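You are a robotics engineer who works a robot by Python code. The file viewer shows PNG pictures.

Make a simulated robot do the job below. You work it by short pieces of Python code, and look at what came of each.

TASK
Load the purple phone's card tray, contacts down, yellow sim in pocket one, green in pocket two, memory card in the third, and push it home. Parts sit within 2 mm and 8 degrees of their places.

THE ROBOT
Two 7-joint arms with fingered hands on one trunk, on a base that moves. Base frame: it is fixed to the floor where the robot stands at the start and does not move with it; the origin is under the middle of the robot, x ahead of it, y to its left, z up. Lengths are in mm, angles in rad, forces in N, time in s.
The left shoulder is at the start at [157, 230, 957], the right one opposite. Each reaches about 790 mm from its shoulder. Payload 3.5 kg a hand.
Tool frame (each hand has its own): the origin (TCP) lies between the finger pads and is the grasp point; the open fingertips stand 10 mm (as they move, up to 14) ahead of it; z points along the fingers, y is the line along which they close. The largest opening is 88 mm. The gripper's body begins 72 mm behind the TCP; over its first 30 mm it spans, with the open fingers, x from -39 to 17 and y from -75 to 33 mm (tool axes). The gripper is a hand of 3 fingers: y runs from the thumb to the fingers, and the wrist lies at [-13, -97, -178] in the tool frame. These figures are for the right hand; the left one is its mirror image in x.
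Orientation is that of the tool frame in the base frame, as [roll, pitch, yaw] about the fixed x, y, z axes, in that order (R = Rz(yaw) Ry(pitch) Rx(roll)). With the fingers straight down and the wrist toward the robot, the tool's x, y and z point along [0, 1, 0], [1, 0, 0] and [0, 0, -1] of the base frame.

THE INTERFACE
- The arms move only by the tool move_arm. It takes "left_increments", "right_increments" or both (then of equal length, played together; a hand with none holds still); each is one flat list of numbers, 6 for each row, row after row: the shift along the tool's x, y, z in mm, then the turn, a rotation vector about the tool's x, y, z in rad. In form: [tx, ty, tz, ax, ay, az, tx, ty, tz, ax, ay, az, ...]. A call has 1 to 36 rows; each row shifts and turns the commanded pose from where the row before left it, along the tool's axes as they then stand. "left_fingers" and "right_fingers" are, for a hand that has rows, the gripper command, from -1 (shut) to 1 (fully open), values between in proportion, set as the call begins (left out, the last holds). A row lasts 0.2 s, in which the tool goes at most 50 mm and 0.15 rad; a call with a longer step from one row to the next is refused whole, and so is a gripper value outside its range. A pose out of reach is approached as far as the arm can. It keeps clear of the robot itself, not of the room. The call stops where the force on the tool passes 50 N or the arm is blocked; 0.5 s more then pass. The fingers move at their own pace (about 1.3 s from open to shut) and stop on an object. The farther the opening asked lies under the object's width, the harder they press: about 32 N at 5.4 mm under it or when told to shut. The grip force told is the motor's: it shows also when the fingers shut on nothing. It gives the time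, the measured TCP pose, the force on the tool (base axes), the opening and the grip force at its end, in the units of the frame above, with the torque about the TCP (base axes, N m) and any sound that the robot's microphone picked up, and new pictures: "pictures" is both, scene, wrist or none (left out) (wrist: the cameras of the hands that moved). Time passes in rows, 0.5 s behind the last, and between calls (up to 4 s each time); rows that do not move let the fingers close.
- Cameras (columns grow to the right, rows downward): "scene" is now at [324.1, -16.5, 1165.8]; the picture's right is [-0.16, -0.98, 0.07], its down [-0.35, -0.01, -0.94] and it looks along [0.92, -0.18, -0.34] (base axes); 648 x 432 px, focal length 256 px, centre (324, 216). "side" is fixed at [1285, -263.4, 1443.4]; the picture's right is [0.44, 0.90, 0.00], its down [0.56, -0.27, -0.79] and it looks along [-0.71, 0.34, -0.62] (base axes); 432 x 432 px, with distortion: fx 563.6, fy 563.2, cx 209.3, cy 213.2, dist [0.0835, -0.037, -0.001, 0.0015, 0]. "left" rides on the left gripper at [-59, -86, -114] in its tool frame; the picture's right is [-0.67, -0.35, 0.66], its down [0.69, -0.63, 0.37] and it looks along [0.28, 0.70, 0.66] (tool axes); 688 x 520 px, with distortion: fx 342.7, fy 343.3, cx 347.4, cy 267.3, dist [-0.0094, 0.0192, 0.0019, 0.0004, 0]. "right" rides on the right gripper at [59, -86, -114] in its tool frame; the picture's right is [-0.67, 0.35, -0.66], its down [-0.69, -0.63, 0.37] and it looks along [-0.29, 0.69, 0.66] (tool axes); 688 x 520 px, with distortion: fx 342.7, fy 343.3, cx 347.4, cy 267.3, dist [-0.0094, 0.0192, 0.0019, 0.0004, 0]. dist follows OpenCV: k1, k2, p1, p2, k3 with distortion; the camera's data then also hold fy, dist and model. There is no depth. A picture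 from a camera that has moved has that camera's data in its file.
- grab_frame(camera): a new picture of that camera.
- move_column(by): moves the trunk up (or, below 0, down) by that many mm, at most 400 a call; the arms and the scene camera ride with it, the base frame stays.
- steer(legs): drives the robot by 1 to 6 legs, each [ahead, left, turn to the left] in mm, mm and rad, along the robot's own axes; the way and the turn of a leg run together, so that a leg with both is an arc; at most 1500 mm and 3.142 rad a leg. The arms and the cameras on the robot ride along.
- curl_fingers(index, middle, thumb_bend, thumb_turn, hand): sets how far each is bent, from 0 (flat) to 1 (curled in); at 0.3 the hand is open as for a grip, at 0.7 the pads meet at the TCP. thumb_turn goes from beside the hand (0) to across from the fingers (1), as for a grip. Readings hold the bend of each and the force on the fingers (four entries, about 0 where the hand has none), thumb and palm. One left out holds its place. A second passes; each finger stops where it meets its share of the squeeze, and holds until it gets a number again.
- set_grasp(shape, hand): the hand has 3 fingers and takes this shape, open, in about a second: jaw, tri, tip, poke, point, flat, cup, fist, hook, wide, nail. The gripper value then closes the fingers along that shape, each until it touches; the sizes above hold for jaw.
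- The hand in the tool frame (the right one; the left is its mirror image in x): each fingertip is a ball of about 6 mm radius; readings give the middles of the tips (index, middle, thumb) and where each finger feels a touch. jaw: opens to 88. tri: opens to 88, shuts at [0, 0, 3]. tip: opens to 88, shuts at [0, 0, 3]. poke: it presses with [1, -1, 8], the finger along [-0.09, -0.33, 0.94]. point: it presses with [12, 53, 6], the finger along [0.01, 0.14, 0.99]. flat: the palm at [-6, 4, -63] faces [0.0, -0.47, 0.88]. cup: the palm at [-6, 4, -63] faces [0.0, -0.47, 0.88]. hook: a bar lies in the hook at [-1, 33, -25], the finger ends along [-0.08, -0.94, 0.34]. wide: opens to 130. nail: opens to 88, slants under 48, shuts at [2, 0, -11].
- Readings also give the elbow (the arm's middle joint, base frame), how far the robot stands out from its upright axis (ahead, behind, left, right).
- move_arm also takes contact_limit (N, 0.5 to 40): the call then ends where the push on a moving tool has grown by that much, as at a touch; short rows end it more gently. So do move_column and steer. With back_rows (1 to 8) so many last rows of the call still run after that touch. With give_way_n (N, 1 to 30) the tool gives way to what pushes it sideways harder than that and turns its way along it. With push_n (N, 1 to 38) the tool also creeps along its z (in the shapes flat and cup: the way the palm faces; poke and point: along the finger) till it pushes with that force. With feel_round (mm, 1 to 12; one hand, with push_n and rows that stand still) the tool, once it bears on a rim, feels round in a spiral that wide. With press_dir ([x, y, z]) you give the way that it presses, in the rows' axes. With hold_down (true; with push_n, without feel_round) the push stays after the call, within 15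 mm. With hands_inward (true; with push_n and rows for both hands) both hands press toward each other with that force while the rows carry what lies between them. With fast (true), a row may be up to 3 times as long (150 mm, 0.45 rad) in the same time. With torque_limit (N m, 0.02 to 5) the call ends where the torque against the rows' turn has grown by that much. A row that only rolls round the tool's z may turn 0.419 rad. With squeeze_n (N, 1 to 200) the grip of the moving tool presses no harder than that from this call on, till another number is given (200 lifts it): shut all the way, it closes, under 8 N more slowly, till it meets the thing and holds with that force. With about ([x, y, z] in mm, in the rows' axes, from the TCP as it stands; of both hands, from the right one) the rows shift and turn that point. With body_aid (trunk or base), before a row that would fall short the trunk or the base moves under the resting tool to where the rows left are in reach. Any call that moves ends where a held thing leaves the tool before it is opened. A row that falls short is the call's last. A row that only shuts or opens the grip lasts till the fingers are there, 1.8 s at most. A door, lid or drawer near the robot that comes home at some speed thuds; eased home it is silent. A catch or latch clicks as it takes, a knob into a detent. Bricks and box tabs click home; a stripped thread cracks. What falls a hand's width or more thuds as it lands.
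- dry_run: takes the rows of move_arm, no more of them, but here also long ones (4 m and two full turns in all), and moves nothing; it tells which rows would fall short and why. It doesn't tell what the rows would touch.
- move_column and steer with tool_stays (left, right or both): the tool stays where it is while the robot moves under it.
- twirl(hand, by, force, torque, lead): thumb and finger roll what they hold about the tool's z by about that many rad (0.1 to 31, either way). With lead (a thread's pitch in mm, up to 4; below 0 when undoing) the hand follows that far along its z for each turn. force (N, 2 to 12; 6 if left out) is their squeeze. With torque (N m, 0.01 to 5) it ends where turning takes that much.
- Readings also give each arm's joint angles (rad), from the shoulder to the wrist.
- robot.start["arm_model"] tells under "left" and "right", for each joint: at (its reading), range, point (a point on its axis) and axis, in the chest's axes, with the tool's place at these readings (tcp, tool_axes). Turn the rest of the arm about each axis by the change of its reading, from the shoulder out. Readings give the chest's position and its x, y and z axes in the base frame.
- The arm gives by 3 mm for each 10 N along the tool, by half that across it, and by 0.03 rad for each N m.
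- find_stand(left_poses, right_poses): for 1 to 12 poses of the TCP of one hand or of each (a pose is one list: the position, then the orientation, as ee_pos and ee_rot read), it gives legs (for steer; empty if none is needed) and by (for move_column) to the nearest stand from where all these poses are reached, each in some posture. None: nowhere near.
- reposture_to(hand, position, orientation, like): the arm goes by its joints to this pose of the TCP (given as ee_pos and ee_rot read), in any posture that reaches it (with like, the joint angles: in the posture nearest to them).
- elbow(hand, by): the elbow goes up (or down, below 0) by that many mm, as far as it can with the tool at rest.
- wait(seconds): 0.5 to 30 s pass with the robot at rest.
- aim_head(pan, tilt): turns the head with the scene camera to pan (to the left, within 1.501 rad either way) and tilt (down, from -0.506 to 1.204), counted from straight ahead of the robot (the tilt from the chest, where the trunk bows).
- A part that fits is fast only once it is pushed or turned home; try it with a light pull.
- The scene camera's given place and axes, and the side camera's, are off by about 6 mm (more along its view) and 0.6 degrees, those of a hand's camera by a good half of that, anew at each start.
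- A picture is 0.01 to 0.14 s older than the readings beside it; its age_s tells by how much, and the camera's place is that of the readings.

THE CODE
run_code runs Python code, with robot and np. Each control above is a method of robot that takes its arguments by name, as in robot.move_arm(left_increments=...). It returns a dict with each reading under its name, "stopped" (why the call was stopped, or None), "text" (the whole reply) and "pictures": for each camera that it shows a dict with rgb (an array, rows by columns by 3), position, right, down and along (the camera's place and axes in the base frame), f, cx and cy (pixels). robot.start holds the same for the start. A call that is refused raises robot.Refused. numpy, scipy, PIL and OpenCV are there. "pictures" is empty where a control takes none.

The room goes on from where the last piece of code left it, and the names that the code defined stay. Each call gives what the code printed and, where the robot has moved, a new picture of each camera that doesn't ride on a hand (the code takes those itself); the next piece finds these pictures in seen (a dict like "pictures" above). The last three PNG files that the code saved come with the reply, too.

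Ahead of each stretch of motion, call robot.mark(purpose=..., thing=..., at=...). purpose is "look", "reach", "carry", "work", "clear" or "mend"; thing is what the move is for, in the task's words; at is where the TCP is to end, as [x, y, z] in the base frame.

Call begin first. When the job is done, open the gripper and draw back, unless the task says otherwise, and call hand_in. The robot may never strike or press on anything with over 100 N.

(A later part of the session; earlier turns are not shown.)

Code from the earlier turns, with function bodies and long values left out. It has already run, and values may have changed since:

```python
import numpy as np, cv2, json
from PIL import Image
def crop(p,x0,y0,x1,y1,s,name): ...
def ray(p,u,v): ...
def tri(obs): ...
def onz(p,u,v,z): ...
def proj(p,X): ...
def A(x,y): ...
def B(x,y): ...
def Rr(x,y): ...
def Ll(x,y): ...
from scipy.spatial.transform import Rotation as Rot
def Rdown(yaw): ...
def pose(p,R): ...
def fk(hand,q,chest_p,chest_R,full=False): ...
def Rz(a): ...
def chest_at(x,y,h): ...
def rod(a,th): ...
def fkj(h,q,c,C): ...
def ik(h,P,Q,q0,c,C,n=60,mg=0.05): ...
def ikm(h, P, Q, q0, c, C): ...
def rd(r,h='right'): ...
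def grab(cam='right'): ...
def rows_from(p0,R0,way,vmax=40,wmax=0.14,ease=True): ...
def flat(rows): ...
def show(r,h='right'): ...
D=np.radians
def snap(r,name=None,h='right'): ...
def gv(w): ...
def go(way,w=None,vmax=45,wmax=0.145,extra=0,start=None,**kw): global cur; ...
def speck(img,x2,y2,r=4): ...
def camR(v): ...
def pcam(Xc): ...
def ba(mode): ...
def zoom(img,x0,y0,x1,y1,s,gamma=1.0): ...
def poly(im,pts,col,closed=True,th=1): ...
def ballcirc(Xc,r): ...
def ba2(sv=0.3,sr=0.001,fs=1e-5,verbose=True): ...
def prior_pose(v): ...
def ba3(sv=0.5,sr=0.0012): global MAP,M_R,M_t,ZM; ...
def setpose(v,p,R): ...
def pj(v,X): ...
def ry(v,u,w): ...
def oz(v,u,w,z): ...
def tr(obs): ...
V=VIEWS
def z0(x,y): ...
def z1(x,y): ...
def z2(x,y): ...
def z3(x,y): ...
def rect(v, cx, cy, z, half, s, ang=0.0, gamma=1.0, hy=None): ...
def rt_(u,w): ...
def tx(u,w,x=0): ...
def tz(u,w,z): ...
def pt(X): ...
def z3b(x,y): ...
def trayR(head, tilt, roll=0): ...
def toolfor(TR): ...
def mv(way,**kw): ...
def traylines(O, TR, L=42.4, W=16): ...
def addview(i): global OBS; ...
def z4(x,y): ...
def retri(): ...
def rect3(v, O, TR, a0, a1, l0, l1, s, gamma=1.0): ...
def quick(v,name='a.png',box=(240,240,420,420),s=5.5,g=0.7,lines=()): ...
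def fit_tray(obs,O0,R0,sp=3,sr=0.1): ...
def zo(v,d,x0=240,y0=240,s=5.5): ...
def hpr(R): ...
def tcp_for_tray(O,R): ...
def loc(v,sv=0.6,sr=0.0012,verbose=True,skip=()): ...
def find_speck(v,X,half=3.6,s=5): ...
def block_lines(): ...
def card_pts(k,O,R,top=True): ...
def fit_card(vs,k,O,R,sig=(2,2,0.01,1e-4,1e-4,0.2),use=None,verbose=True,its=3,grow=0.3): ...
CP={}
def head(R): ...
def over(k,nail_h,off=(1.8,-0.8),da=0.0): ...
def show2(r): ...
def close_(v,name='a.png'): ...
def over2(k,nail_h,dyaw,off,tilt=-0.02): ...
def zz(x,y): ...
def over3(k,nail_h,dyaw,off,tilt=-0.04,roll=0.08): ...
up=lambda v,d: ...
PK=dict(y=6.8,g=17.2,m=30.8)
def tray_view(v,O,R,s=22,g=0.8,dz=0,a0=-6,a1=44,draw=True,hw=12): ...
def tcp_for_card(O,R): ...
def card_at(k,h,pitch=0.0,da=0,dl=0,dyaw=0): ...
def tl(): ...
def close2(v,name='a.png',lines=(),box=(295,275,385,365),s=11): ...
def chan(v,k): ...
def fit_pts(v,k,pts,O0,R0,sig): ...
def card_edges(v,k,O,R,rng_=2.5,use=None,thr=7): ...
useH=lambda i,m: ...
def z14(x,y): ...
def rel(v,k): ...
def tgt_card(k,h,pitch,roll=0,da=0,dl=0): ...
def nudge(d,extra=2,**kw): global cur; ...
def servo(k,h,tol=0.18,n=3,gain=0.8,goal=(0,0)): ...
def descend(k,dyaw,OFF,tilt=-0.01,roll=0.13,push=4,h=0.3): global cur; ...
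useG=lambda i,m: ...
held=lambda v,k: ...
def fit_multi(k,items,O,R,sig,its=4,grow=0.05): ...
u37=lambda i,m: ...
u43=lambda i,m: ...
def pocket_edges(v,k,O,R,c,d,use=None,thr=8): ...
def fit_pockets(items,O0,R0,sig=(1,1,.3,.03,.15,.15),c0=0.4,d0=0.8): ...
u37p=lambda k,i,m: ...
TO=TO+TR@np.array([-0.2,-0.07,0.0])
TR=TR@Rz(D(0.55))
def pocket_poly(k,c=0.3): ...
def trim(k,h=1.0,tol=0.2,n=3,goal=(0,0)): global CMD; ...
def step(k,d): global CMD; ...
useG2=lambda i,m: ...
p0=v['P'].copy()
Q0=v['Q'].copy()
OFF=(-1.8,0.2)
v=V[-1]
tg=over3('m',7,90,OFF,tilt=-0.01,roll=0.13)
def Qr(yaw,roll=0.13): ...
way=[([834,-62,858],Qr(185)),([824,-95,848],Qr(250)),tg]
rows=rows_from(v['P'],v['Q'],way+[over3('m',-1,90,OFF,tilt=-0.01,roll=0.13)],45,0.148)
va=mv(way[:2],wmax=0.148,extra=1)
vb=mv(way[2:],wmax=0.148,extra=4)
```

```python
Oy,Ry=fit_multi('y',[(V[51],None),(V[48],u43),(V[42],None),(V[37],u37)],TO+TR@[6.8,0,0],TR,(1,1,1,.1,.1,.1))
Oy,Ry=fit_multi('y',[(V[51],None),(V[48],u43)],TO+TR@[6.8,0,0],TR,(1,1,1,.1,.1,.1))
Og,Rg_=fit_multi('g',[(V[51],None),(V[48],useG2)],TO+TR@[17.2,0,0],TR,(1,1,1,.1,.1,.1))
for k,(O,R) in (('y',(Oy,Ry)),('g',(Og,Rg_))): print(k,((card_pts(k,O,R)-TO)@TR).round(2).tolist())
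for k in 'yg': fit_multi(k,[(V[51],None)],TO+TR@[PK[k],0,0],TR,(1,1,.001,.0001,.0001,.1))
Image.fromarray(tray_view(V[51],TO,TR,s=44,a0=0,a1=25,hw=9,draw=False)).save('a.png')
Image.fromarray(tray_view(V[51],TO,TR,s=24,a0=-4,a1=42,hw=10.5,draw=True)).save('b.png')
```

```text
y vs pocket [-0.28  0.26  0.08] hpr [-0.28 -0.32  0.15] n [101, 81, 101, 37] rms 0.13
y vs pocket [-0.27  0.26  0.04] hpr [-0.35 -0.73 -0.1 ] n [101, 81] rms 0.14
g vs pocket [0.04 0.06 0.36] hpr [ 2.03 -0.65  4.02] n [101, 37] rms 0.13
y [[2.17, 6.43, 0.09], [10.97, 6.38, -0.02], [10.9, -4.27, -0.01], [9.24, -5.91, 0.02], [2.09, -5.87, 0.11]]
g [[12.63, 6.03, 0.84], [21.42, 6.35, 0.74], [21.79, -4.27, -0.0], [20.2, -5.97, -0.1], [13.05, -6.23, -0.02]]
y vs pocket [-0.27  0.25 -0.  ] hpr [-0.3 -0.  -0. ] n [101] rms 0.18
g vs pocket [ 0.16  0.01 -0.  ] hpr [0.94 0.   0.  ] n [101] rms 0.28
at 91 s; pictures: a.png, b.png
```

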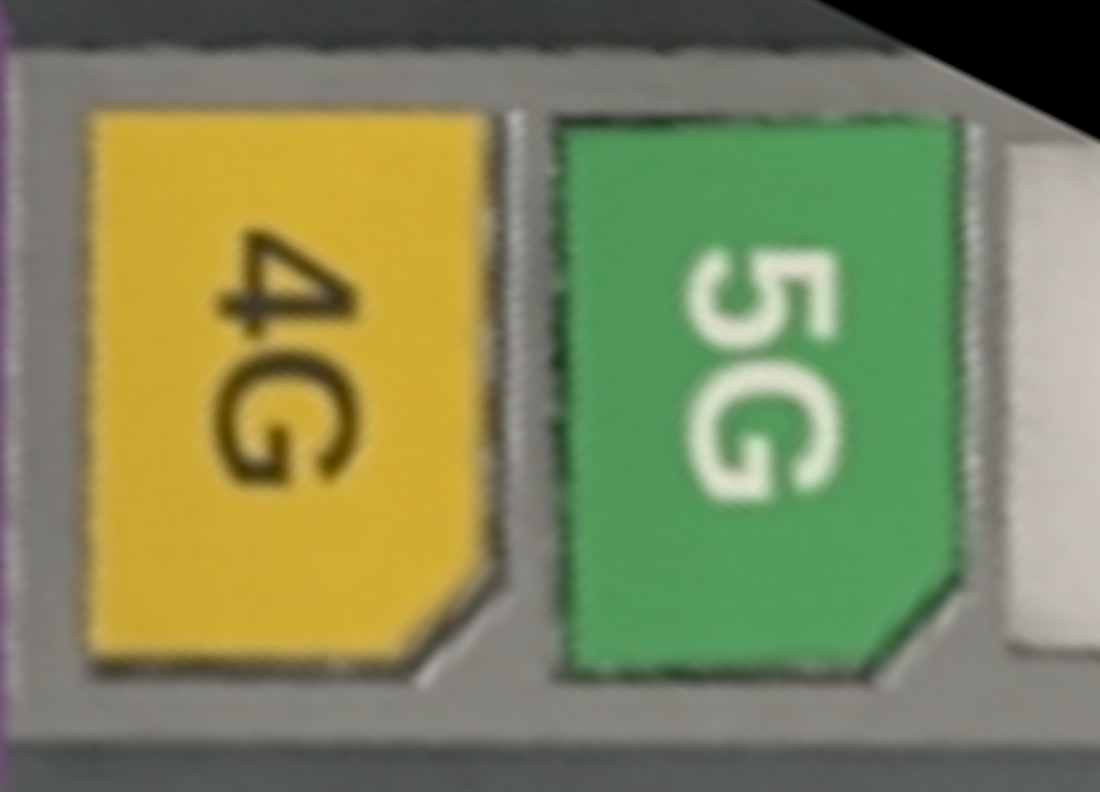

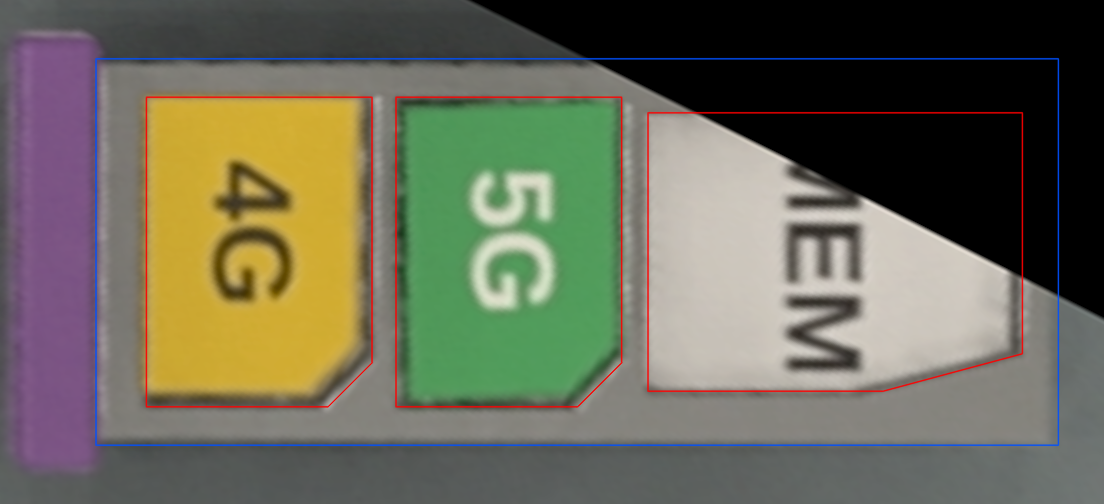

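```python
v=descend('m',90,OFF);close2(v,'a.png',box=(300,285,370,355),s=14,lines=[card_pts('m',*CP['m'])])
print('card in tool',v['Q'].T@(CP['m'][0]-v['P']))
```

```text
t 92.5 stop None | pos [ 821.2 -105.8  818.2] yaw -54.3 z [ 0.113  0.066 -0.991] | F [0.2, 0.1, 0.3] w 12.8 g 0.0
   tips [[1.7, 12.1, -10.1], [-6.8, -3.2, -39.7], [1.7, -14.0, -12.0]] ff [0.0, 0.1, 0.0, 0.0, 0.1, 0.0] q [2.58, 1.833, -2.138, 2.372, -2.662, 2.075, -1.548]
    ["right joints allow a turn about the tool's z of: [4.538, -1.396]"]
t 93.4 stop None | pos [ 819.2 -105.3  816.9] yaw -54.5 z [ 0.114  0.066 -0.991] | F [-0.2, 0.0, 4.3] w 13.4 g 0.1
   tips [[2.0, 11.9, -10.0], [-6.8, -3.2, -39.7], [1.7, -14.0, -12.0]] ff [1.5, 0.0, 0.0, 0.0, 2.1, 0.0] q [2.576, 1.829, -2.138, 2.37, -2.66, 2.07, -1.543]
    ["right joints allow a turn about the tool's z of: [4.538, -1.396]"]
   touch [[2.0, 11.9, -5.2], None, [-1.8, -8.8, -4.6]] meanF [-0.32, -0.13, 2.81] bend [0.73, 0.93, 0.5, 1.0]
view 52
loc ['s4', 's5', 's6'] d [ 1.0967 -0.4137  0.3192 -0.0003  0.0003  0.0004] res [-0.18  0.16  0.1  -0.26  0.09  0.05] 
   P [ 820.96 -105.77  817.58] yaw -54.54 z [ 0.1125  0.0667 -0.9914]
card in tool [-2.28956564 -0.05428512 -7.10995351]
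at 93 s; pictures: scene, side, a.png
```

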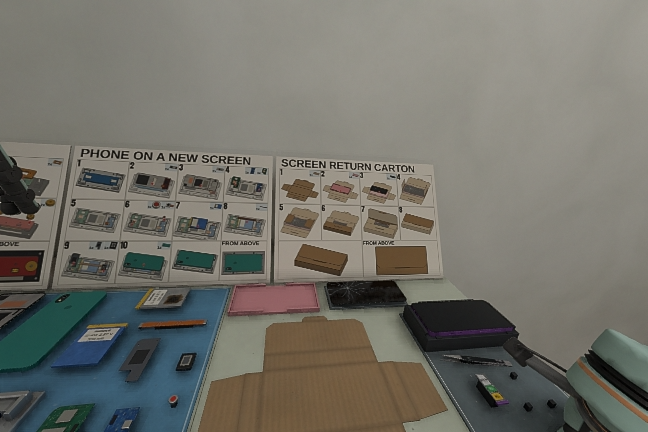

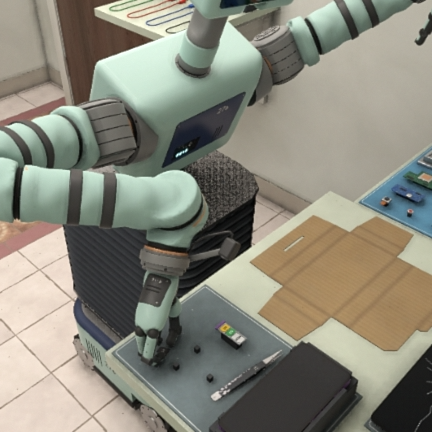

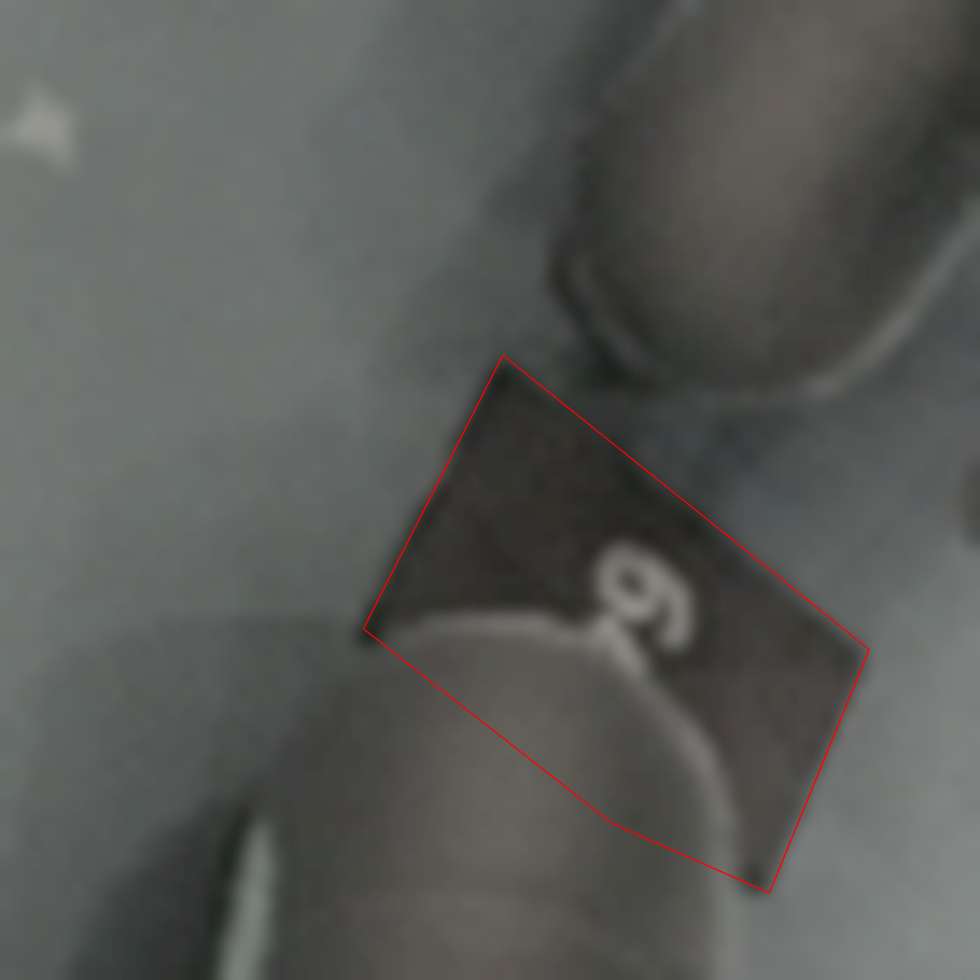

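```python
cur=robot.move_arm(right_increments=[0]*6*5,push_n=5.5,right_fingers=gv(5.2),squeeze_n=4);show2(cur)
v=snap(cur);loc(v);close2(v,'a.png',box=(300,285,370,355),s=14)
useM=lambda i,m:(i==0 and m[0]>2) or (i==4 and -2<m[1]<4.5) or (i==1 and m[1]>-2.5)
O,R=fit_card([v],'m',*CP['m'],use=useM,grow=0.05);print('card in tool',v['Q'].T@(O-v['P']))
```

```text
t 95.2 stop None | pos [ 820.8 -104.   817.8] yaw -54.5 z [ 0.116  0.067 -0.991] | F [-0.2, -1.5, 5.1] w 9.6 g 4.6
   tips [[3.4, 8.9, -10.7], [-7.0, -3.4, -46.9], [2.2, -11.0, -12.3]] ff [5.4, 0.0, 0.1, 0.0, 3.6, 0.0] q [2.571, 1.827, -2.136, 2.368, -2.66, 2.065, -1.538]
    ["right joints allow a turn about the tool's z of: [4.538, -1.396]"]
   touch [[0.9, 8.3, -6.4], None, [-2.1, -7.3, -7.1]] meanF [0.02, -0.64, 5.81] bend [0.74, 0.98, 0.5, 1.0]
view 53
loc ['s4', 's5', 's6'] d [ 0.1222 -1.0422 -0.1046 -0.0001  0.     -0.0002] res [-0.04  0.06 -0.01 -0.11  0.08  0.06] 
   P [ 821.37 -105.36  816.79] yaw -54.55 z [ 0.1147  0.0674 -0.9911]
m O [ 817.93 -106.85  824.33] hpr [-144.17   -0.     -0.  ] n 53 rms 0.1 grow -0.02
card in tool [-2.63288125 -0.69782656 -7.96476474]
at 95 s; pictures: scene, side, a.png
```

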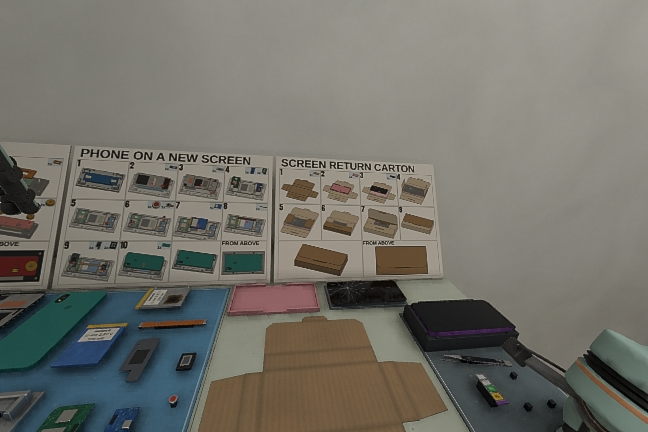

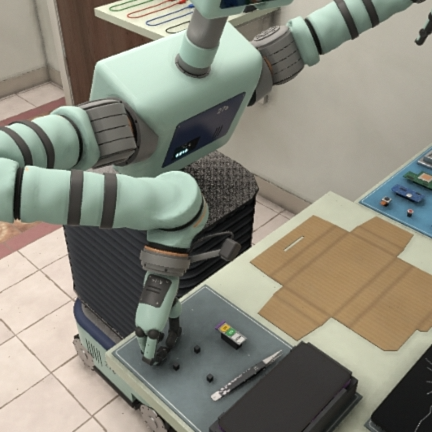

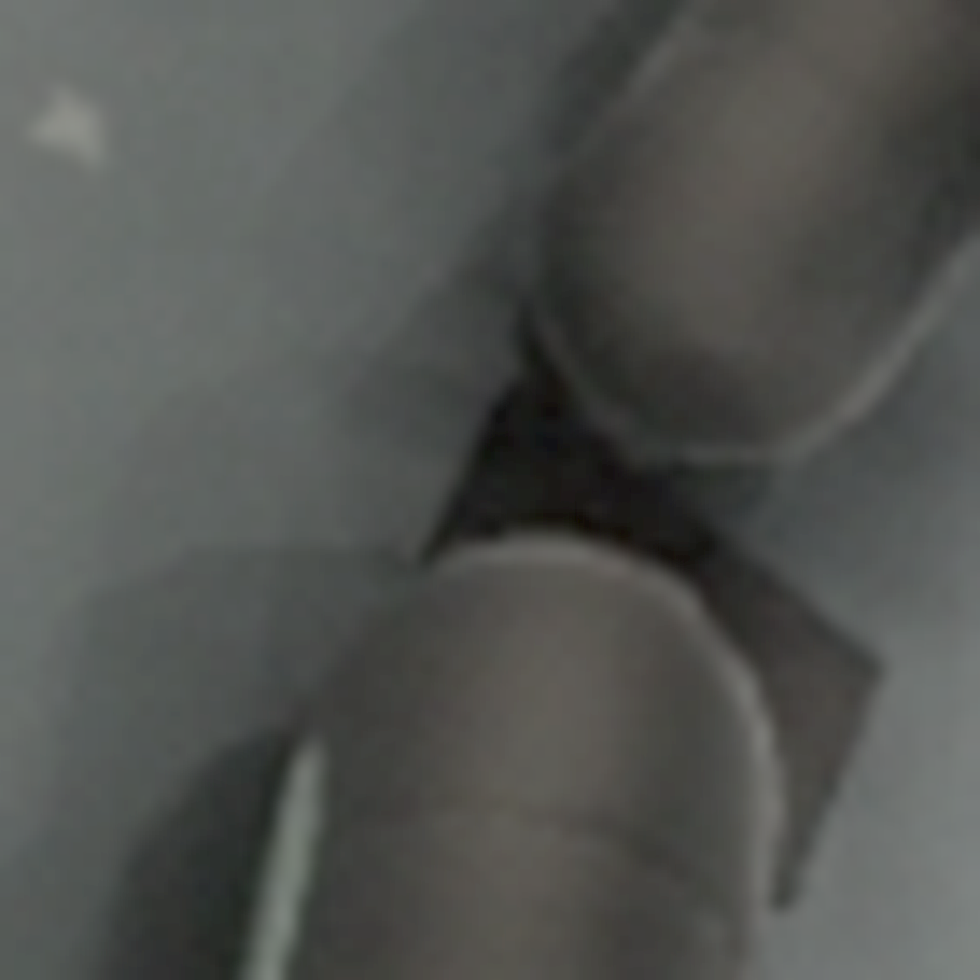

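```python
cur=robot.move_arm(right_increments=[0]*6*6,push_n=1.5,squeeze_n=2.9);show2(cur)
v=snap(cur);loc(v);vg=v
Og,Rg_=fit_card([v],'m',O,R,use=useM,grow=0.05);print('card in tool',v['Q'].T@(Og-v['P']))
robot.mark(purpose="carry",thing="memory card",at=[853,-14,837])
cur=robot.move_arm(right_increments=up(v,0.5)*4+up(v,1.2)*2+[0]*6);show2(cur)
v=snap(cur);loc(v);close2(v,'a.png',box=(300,285,370,355),s=14)
```

```text
t 96.6 stop None | pos [ 820.6 -105.6  818.6] yaw -54.5 z [ 0.114  0.066 -0.991] | F [0.7, -0.4, 2.1] w 8.0 g 2.8
   tips [[3.4, 8.9, -10.7], [-7.0, -3.4, -46.9], [2.0, -10.5, -11.6]] ff [3.0, 0.0, 0.0, 0.1, 2.8, 0.0] q [2.573, 1.829, -2.135, 2.37, -2.66, 2.07, -1.545]
    ["right joints allow a turn about the tool's z of: [4.538, -1.396]"]
   touch [[0.3, 5.9, -5.8], None, [-1.2, -6.0, -6.2]] meanF [-0.24, 0.09, 2.47] bend [0.74, 0.98, 0.5, 1.0]
view 54
loc ['s4', 's5', 's6'] d [ 0.395  -0.4535 -0.5289 -0.0001 -0.0001 -0.0004] res [ 0.02  0.01 -0.07 -0.05  0.05  0.05] 
   P [ 821.61 -105.57  817.47] yaw -54.51 z [ 0.112   0.0659 -0.9915]
m O [ 818.2  -107.16  824.33] hpr [-143.81   -0.     -0.  ] n 53 rms 0.1 grow -0.01
card in tool [-2.78840755 -0.60146151 -7.28210968]
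t 98.1 stop None | pos [ 821.5 -106.   821.8] yaw -54.5 z [ 0.114  0.066 -0.991] | F [0.2, -0.5, 0.3] w 7.9 g 3.1
   tips [[3.4, 8.9, -10.7], [-7.0, -3.4, -46.9], [2.0, -10.5, -11.6]] ff [1.7, 0.1, 0.1, 0.1, 1.6, 0.0] q [2.58, 1.833, -2.128, 2.367, -2.658, 2.082, -1.56]
    ["right joints allow a turn about the tool's z of: [4.538, -1.396]"]
   touch [[-0.6, 4.9, -5.6], None, [-0.9, -6.4, -5.9]] meanF None bend [0.74, 0.98, 0.5, 1.0]
view 55
loc ['s4', 's5', 's6'] d [ 0.3656 -0.2751 -0.3157 -0.0002 -0.0001 -0.0002] res [ 0.01  0.05 -0.05 -0.07  0.06  0.02] 
   P [ 821.97 -105.99  821.05] yaw -54.52 z [ 0.113   0.0667 -0.9914]
at 98 s; pictures: scene, side, a.png
```

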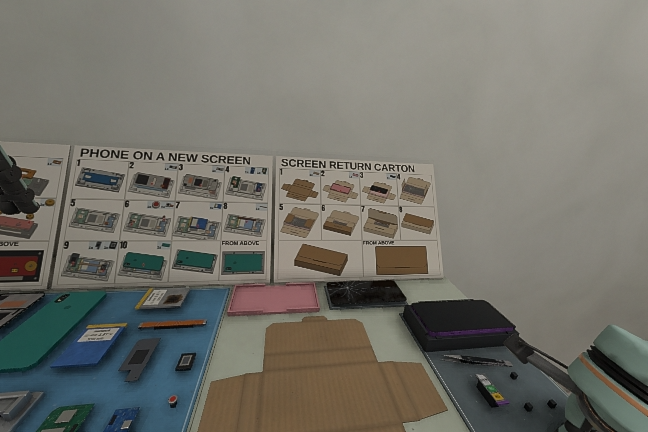

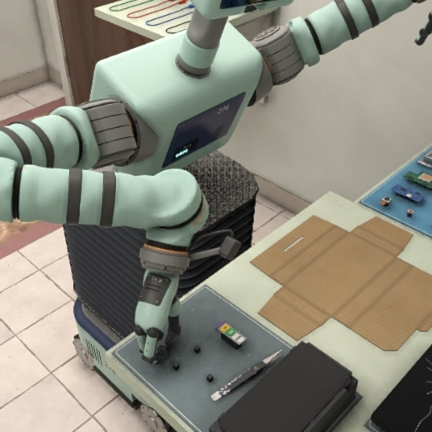

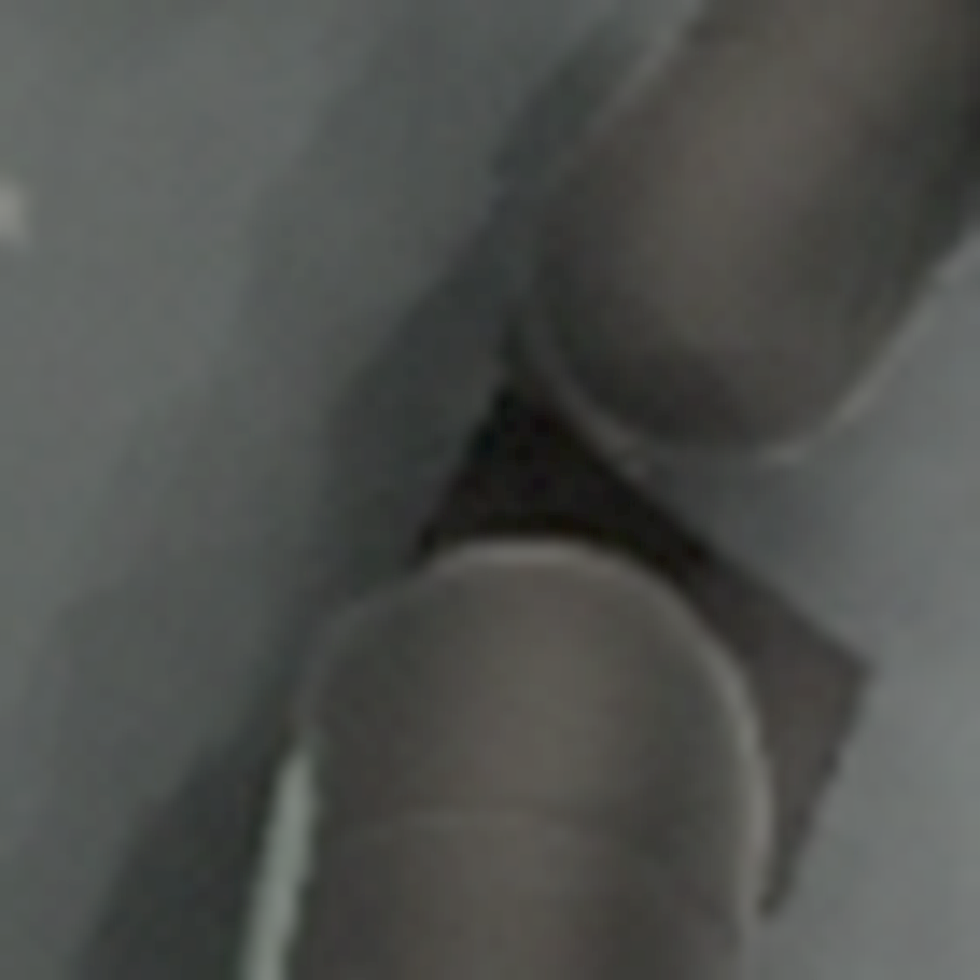

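```python
v=V[-1];Ot=vg['Q'].T@(Og-vg['P']);Rt=vg['Q'].T@Rg_
O,R=fit_card([v],'m',v['P']+v['Q']@Ot,v['Q']@Rt,sig=(.2,.2,.3,.02,.03,.02),use=useM,grow=0.05)
CH=(v['Q'].T@(O-v['P']),v['Q'].T@R);print(CH[0].round(2))
PK['m']=30.7
tgt=tgt_card('m',5,0,0)
way=[(v['P']+[0,0,8],v['Q'],8),([824,-98,846],Qr(275),14),([838,-58,852],Qr(190)),(tgt[0]+[-2,-6,6],Rz(D(12))@tgt[1]),tgt+(5,)]
rows=rows_from(v['P'],v['Q'],way,45,0.14);print(len(rows),robot.dry_run(right_increments=flat(rows))['text'])
v=mv(way,wmax=0.14,extra=3);show2(cur)
O,R=fit_card([v],'m',v['P']+v['Q']@CH[0],v['Q']@CH[1],sig=(.2,.2,.1,.02,.03,.02),use=useM,grow=0.05);print((v['Q'].T@(O-v['P'])).round(2))
rel(v,'m')
close2(v,'a.png',box=(290,275,380,365),s=11);close2(v,'b.png',tl()+held(v,'m'),box=(290,275,380,365),s=11)
```

```text
m O [ 818.55 -107.6   827.86] hpr [-144.02   -0.32    0.19] n 46 rms 0.13 grow -0.01
[-2.79 -0.6  -7.25]
27 every row is in reach
right fingertips at the last pose, as now bent (base frame): [[848.0, -6.0, 853.0], [865.0, -13.0, 886.0], [855.0, -24.0, 853.0]]
t 104.2 stop None | pos [851.3 -15.7 840.9] yaw 109.9 z [-0.121 -0.032 -0.992] | F [0.5, -0.6, -0.7] w 8.1 g 3.1
   tips [[3.4, 8.9, -10.7], [-6.8, -2.6, -45.4], [2.0, -10.5, -11.6]] ff [1.4, 0.1, 0.1, 0.0, 1.4, 0.0] q [1.873, 1.597, -1.374, 1.56, -1.213, 1.716, 1.408]
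    ["right joints allow a turn about the tool's z of: [1.047, -4.887]"]
view 56
loc ['s3', 's4', 's5', 's6'] d [ 0.1542 -0.2976 -0.3555 -0.     -0.0001 -0.0003] res [ 0.02  0.03 -0.01 -0.   -0.   -0.02 -0.01  0.  ] 
   P [852.04 -15.14 841.18] yaw 109.92 z [-0.1218 -0.0313 -0.9921]
   err [-1.19 -0.25  0.41] rot deg [0.21 0.08 0.06]
t 104.2 stop None | pos [851.3 -15.7 840.9] yaw 109.9 z [-0.121 -0.032 -0.992] | F [0.5, -0.6, -0.7] w 8.1 g 3.1
   tips [[3.4, 8.9, -10.7], [-6.8, -2.6, -45.4], [2.0, -10.5, -11.6]] ff [1.4, 0.1, 0.1, 0.0, 1.4, 0.0] q [1.873, 1.597, -1.374, 1.56, -1.213, 1.716, 1.408]
    ["right joints allow a turn about the tool's z of: [1.047, -4.887]"]
   touch [[-1.5, 5.6, -6.0], None, [-0.4, -6.1, -6.1]] meanF [0.04, 0.4, 0.39] bend [0.74, 0.97, 0.5, 1.0]
m O [855.67 -14.66 847.97] hpr [20.87 -1.64 -0.22] n 53 rms 0.42 grow -0.02
[-2.7 -0.7 -7.2]
card vs pocket (along,left,height) [-1.2   0.16  5.41] hpr [ 0.06 -0.    0.23]
at 104 s; pictures: scene, side, a.png, b.png
```

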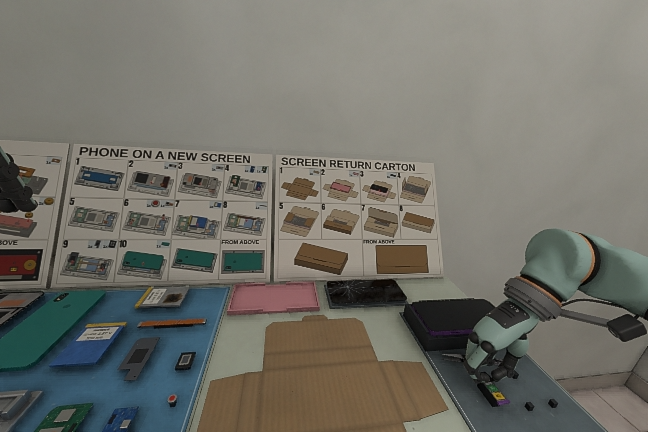

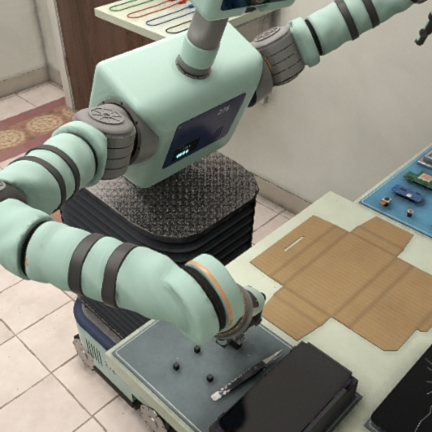

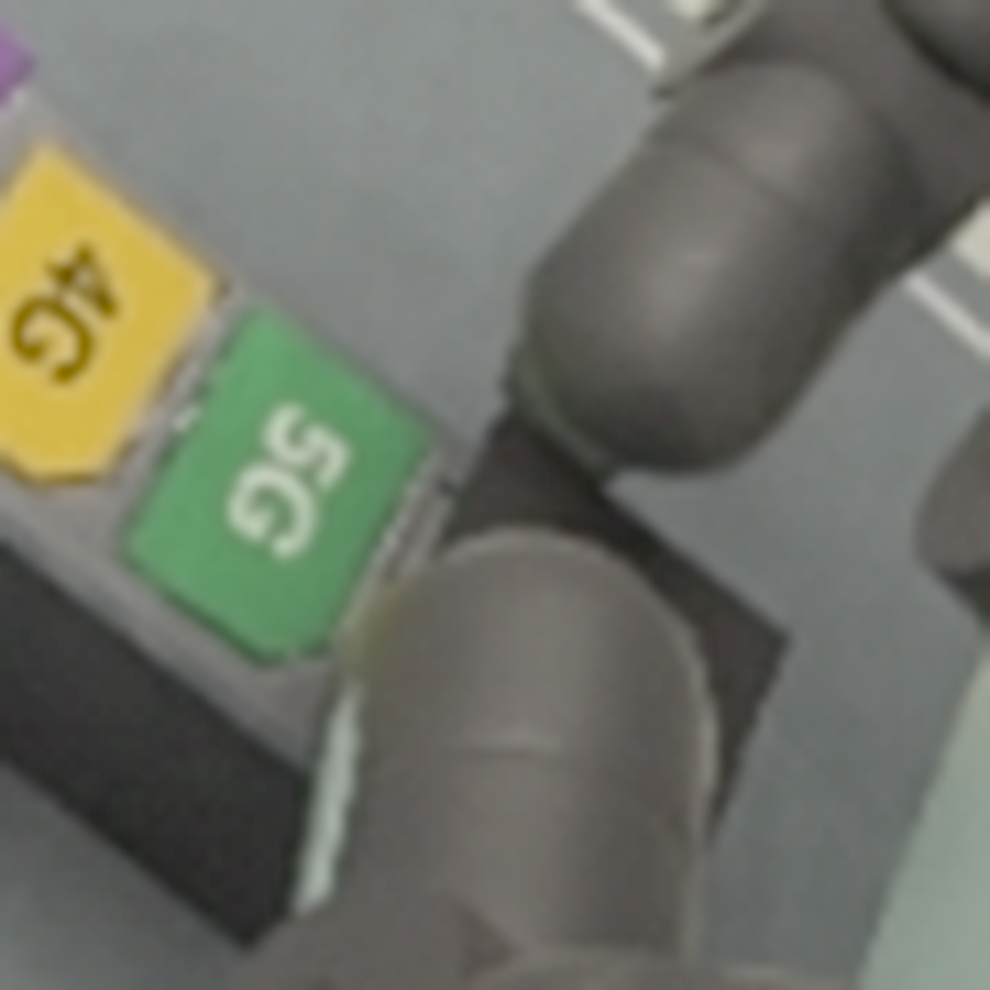

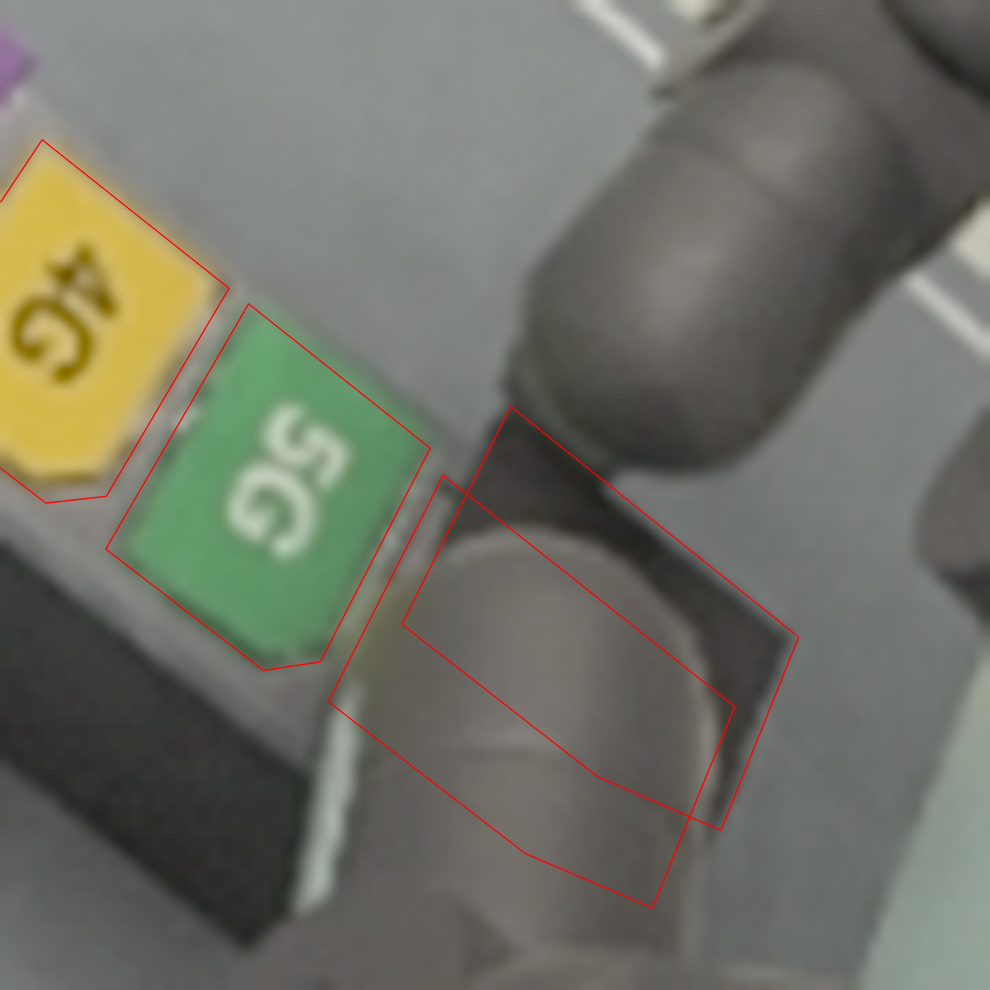

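```python
useM2=lambda i,m:(i==0 and m[0]>-1) or (i==4 and 2.5<m[1]<4.5) or (i==1 and m[1]>-2.5)
O,R=fit_card([v],'m',v['P']+v['Q']@CH[0],v['Q']@CH[1],sig=(.2,.2,.1,.02,.04,.02),use=useM2,grow=0.05);print((v['Q'].T@(O-v['P'])).round(2))
CH=(v['Q'].T@(O-v['P']),v['Q'].T@R);e=rel(v,'m')
d=np.array([-0.5*e[0],-0.7*e[1],1.4-e[2]])
cur=robot.move_arm(right_increments=([float(x) for x in v['Q'].T@(TR@d)/2]+[0,0,0])*2+[0]*6*2);v=snap(cur);loc(v);e=rel(v,'m');print(cur['right_joint angles'],cur['right_finger forces'])
CMD=np.zeros(3);SAMP=[e]
close2(v,'b.png',tl()+held(v,'m'),box=(305,295,370,355),s=16)
```

```text
m O [855.76 -14.71 847.96] hpr [21.72 -1.98  0.07] n 50 rms 0.14 grow -0.03
[-2.76 -0.78 -7.19]
card vs pocket (along,left,height) [-1.24 -0.02  5.36] hpr [ 1.36 -1.98  0.07]
view 57
loc ['s3', 's4', 's5', 's6'] d [-0.4932 -0.5841 -0.4297  0.     -0.0003  0.001 ] res [-0.05  0.01  0.04 -0.05 -0.06  0.05  0.03 -0.01] 
   P [852.19 -13.77 837.18] yaw 109.95 z [-0.1215 -0.0319 -0.9921]
card vs pocket (along,left,height) [-0.62  1.22  1.36] hpr [ 1.4  -1.98  0.04]
[1.864, 1.593, -1.375, 1.564, -1.21, 1.702, 1.41] [1.3, 0.1, 0.0, 0.1, 1.4, 0.0]
at 105 s; pictures: scene, side, b.png
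```

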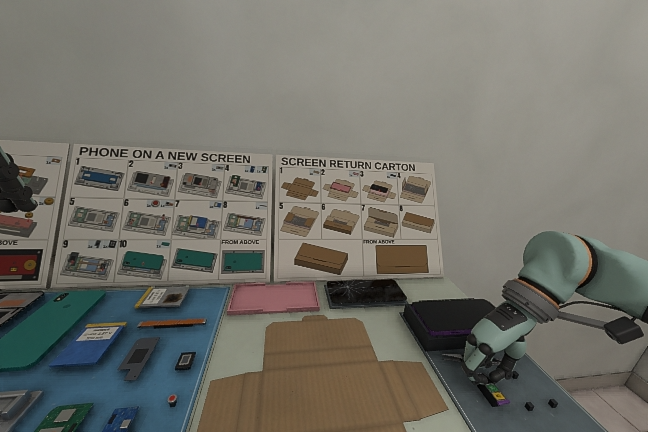

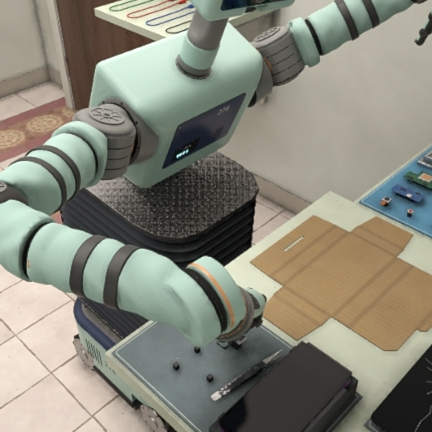

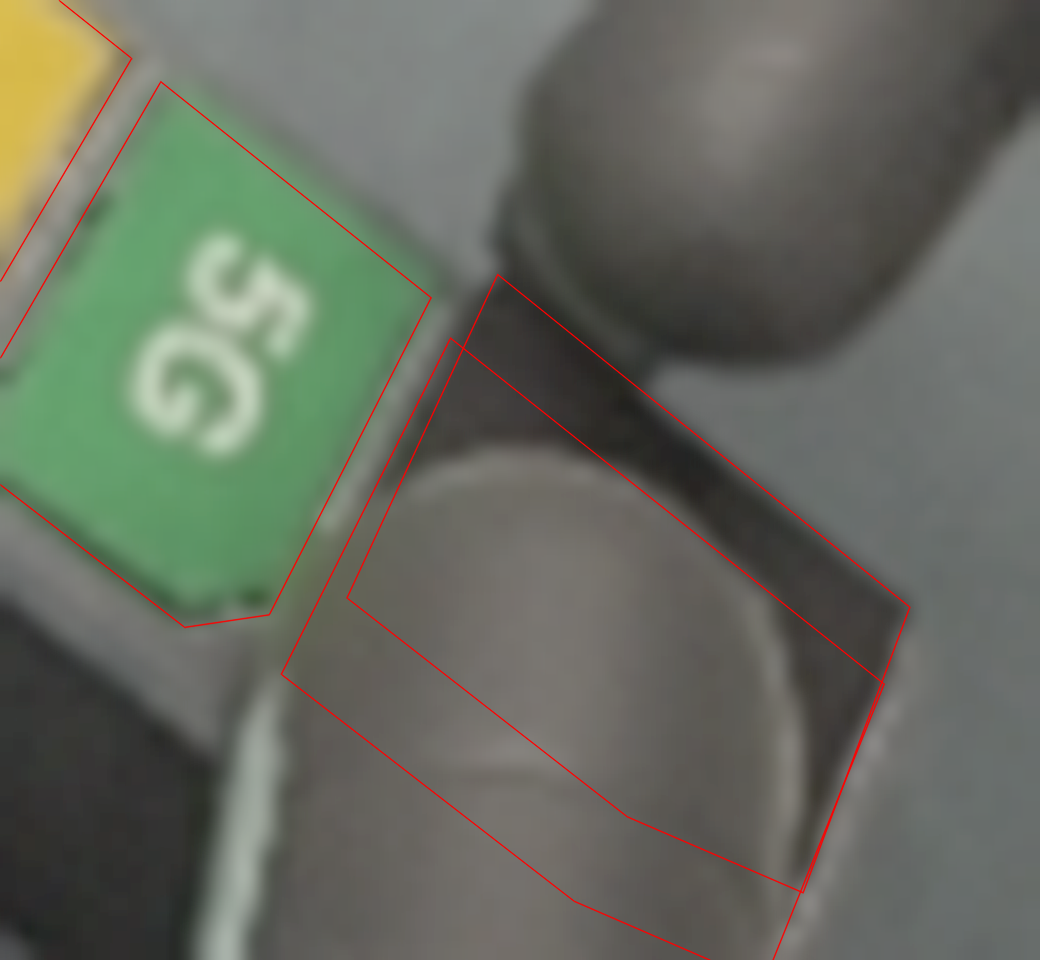

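```python
for i in (54,55,56,57):
    v=V[i];O=v['P']+v['Q']@Ot;R=v['Q']@Rt
    E=card_edges(v,'m',O,R,2.5,lambda i,m:(i==0 and m[0]>-1.5) or (i==4 and 2<m[1]<4.8) or (i==1 and m[1]>-2.8),thr=5)
    out=[]
    for ed,ax in((0,0),(1,1),(4,1)):
        e=[x for x in E if x[3]==ed]
        if len(e)<3: continue
        s_=np.array([x[0][ax] for x in e]);r=np.array([(x[2]-pj(v,O+R@x[0])[0])@x[1] for x in e])
        c=np.polyfit(s_,r,1);out.append((ed,len(e),'at',s_.min().round(1),np.polyval(c,s_.min()).round(2),s_.max().round(1),np.polyval(c,s_.max()).round(2),'sd',(r-np.polyval(c,s_)).std().round(2)))
    print(i,[[str(t) for t in o] for o in out])
ims=[zoom(V[i]['rgb'],328,300,368,356,9,0.5)[0] for i in(55,56,57)];Image.fromarray(np.hstack(ims)).save('a.png')
```

```text
54 [['0', '24', 'at', '-1.2', '-0.25', '6.8', '0.06', 'sd', '0.09'], ['1', '22', 'at', '-2.5', '0.0', '4.8', '-0.04', 'sd', '0.1'], ['4', '8', 'at', '2.2', '-0.04', '4.6', '-0.0', 'sd', '0.12']]
55 [['0', '24', 'at', '-1.2', '-0.29', '6.8', '-0.02', 'sd', '0.1'], ['1', '22', 'at', '-2.5', '-0.06', '4.8', '-0.08', 'sd', '0.12'], ['4', '8', 'at', '2.2', '-0.1', '4.6', '-0.21', 'sd', '0.14']]
56 [['0', '24', 'at', '-1.2', '-0.57', '6.8', '-0.52', 'sd', '0.07'], ['1', '22', 'at', '-2.5', '-0.47', '4.8', '-0.73', 'sd', '0.18'], ['4', '8', 'at', '2.2', '-0.05', '4.6', '0.21', 'sd', '0.1']]
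57 [['0', '24', 'at', '-1.2', '-0.53', '6.8', '-0.49', 'sd', '0.06'], ['1', '22', 'at', '-2.5', '-0.64', '4.8', '-0.53', 'sd', '0.13'], ['4', '8', 'at', '2.2', '0.79', '4.6', '0.39', 'sd', '0.08']]
at 105 s; pictures: a.png
```

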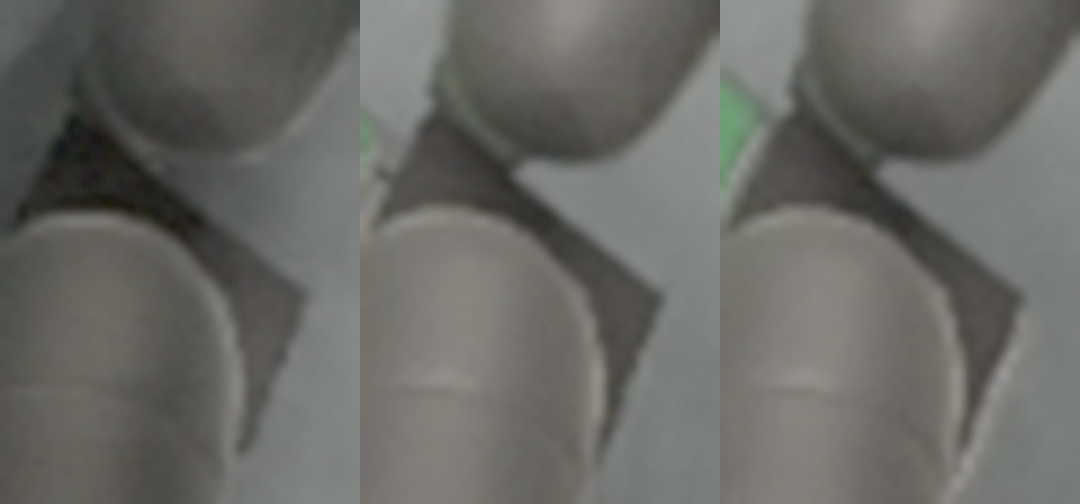

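```python
import inspect
robot.mark(purpose="carry", thing="memory card", at=[853.0,-14.7,836.9])
e=step('m',[0.6,-1.15,-0.3])
close2(V[-1],'a.png',tl()+held(V[-1],'m'),box=(285,265,395,375),s=9)
close2(V[-1],'b.png',(),box=(285,265,395,375),s=9)
```

```text
view 58
asked [ 0.96 -0.87 -0.3 ] got [ 0.38 -1.33  0.39] F None ff [1.4, 0.0, 0.0, 0.0, 1.4, 0.1] ['s3', 's4', 's5', 's6'] None
card vs pocket (along,left,height) [-0.74 -0.17  1.75] hpr [ 1.43 -1.9   0.18]
   q [1.864, 1.595, -1.375, 1.56, -1.211, 1.707, 1.407] offset [-1.34  0.98  2.05] tcp [852.5, -15.4, 837.8]
at 106 s; pictures: scene, side, a.png, b.png
```

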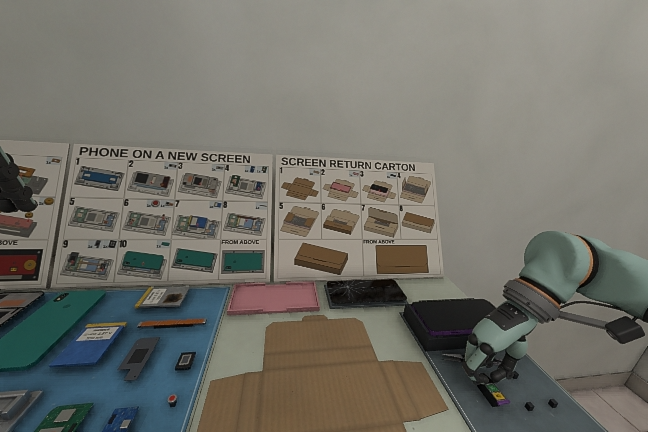

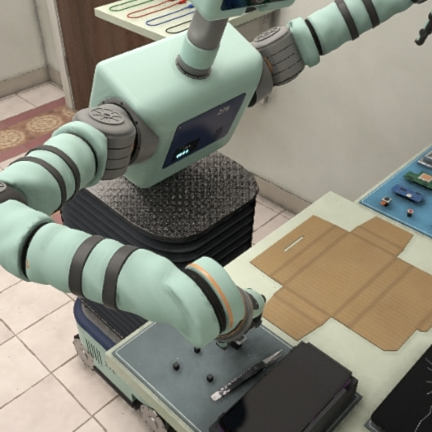

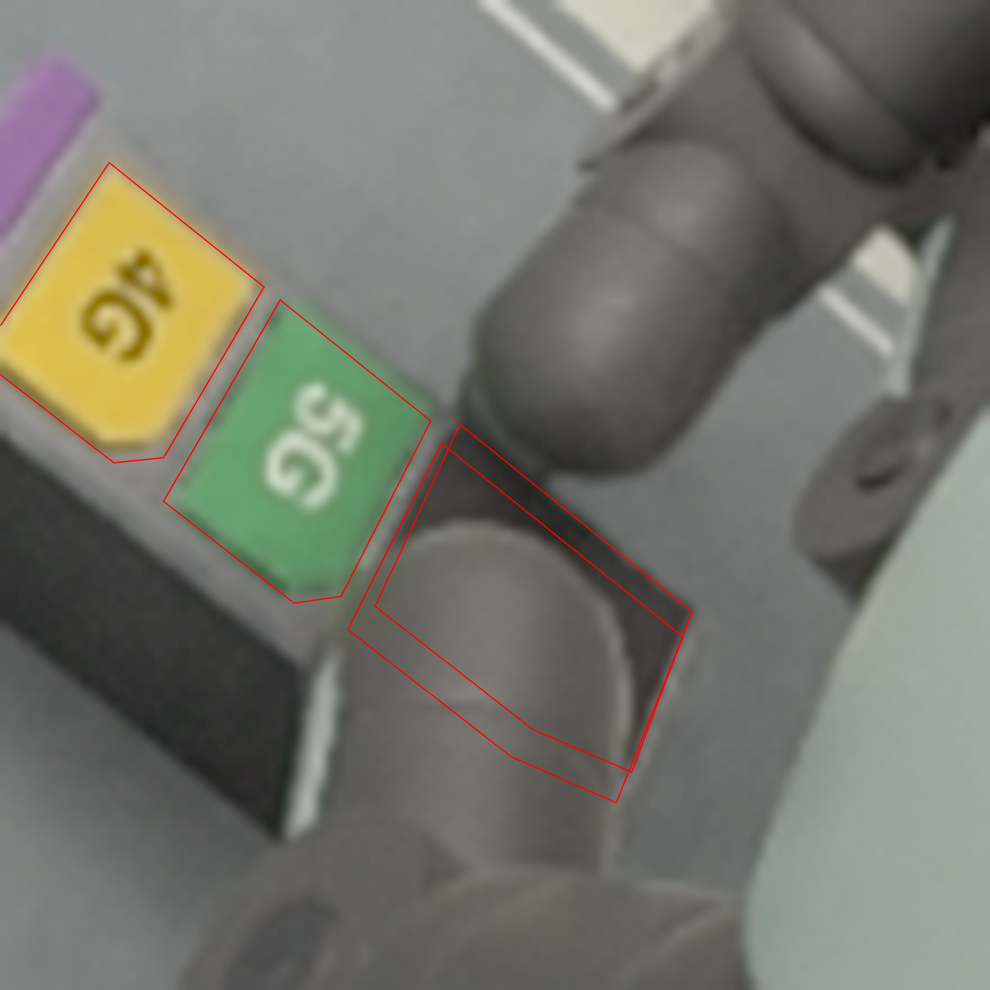

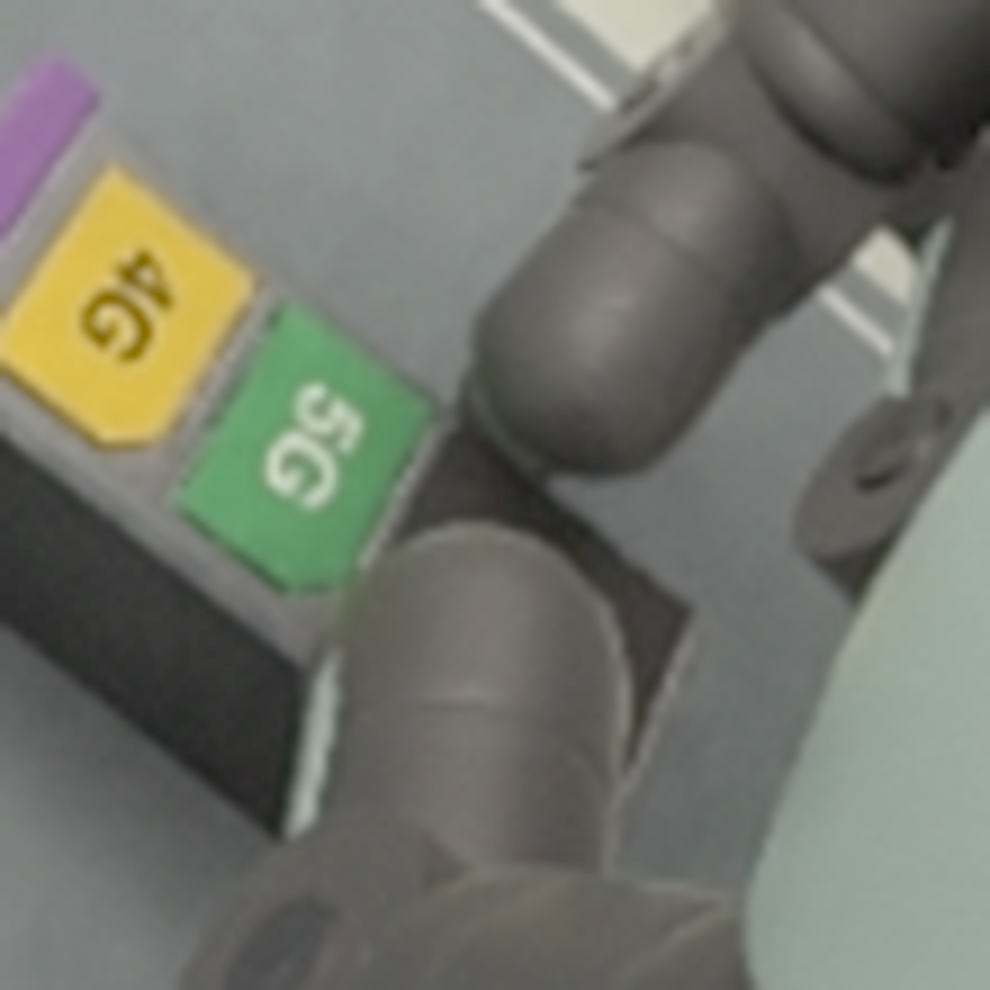

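```python
e=step('m',[0.6,0.1,-0.7])
close2(V[-1],'a.png',tl()+held(V[-1],'m'),box=(285,265,395,375),s=9)
```

```text
view 59
asked [ 0.53  0.3  -0.7 ] got [ 0.24  1.05 -1.22] F None ff [1.3, 0.0, 0.1, 0.1, 1.4, 0.0] ['s3', 's4', 's5', 's6'] None
card vs pocket (along,left,height) [-0.14  0.74  0.53] hpr [ 1.41 -1.99  0.1 ]
   q [1.862, 1.592, -1.375, 1.56, -1.211, 1.702, 1.408] offset [-1.34  1.79  1.53] tcp [853.4, -14.5, 836.5]
at 106 s; pictures: scene, side, a.png
```

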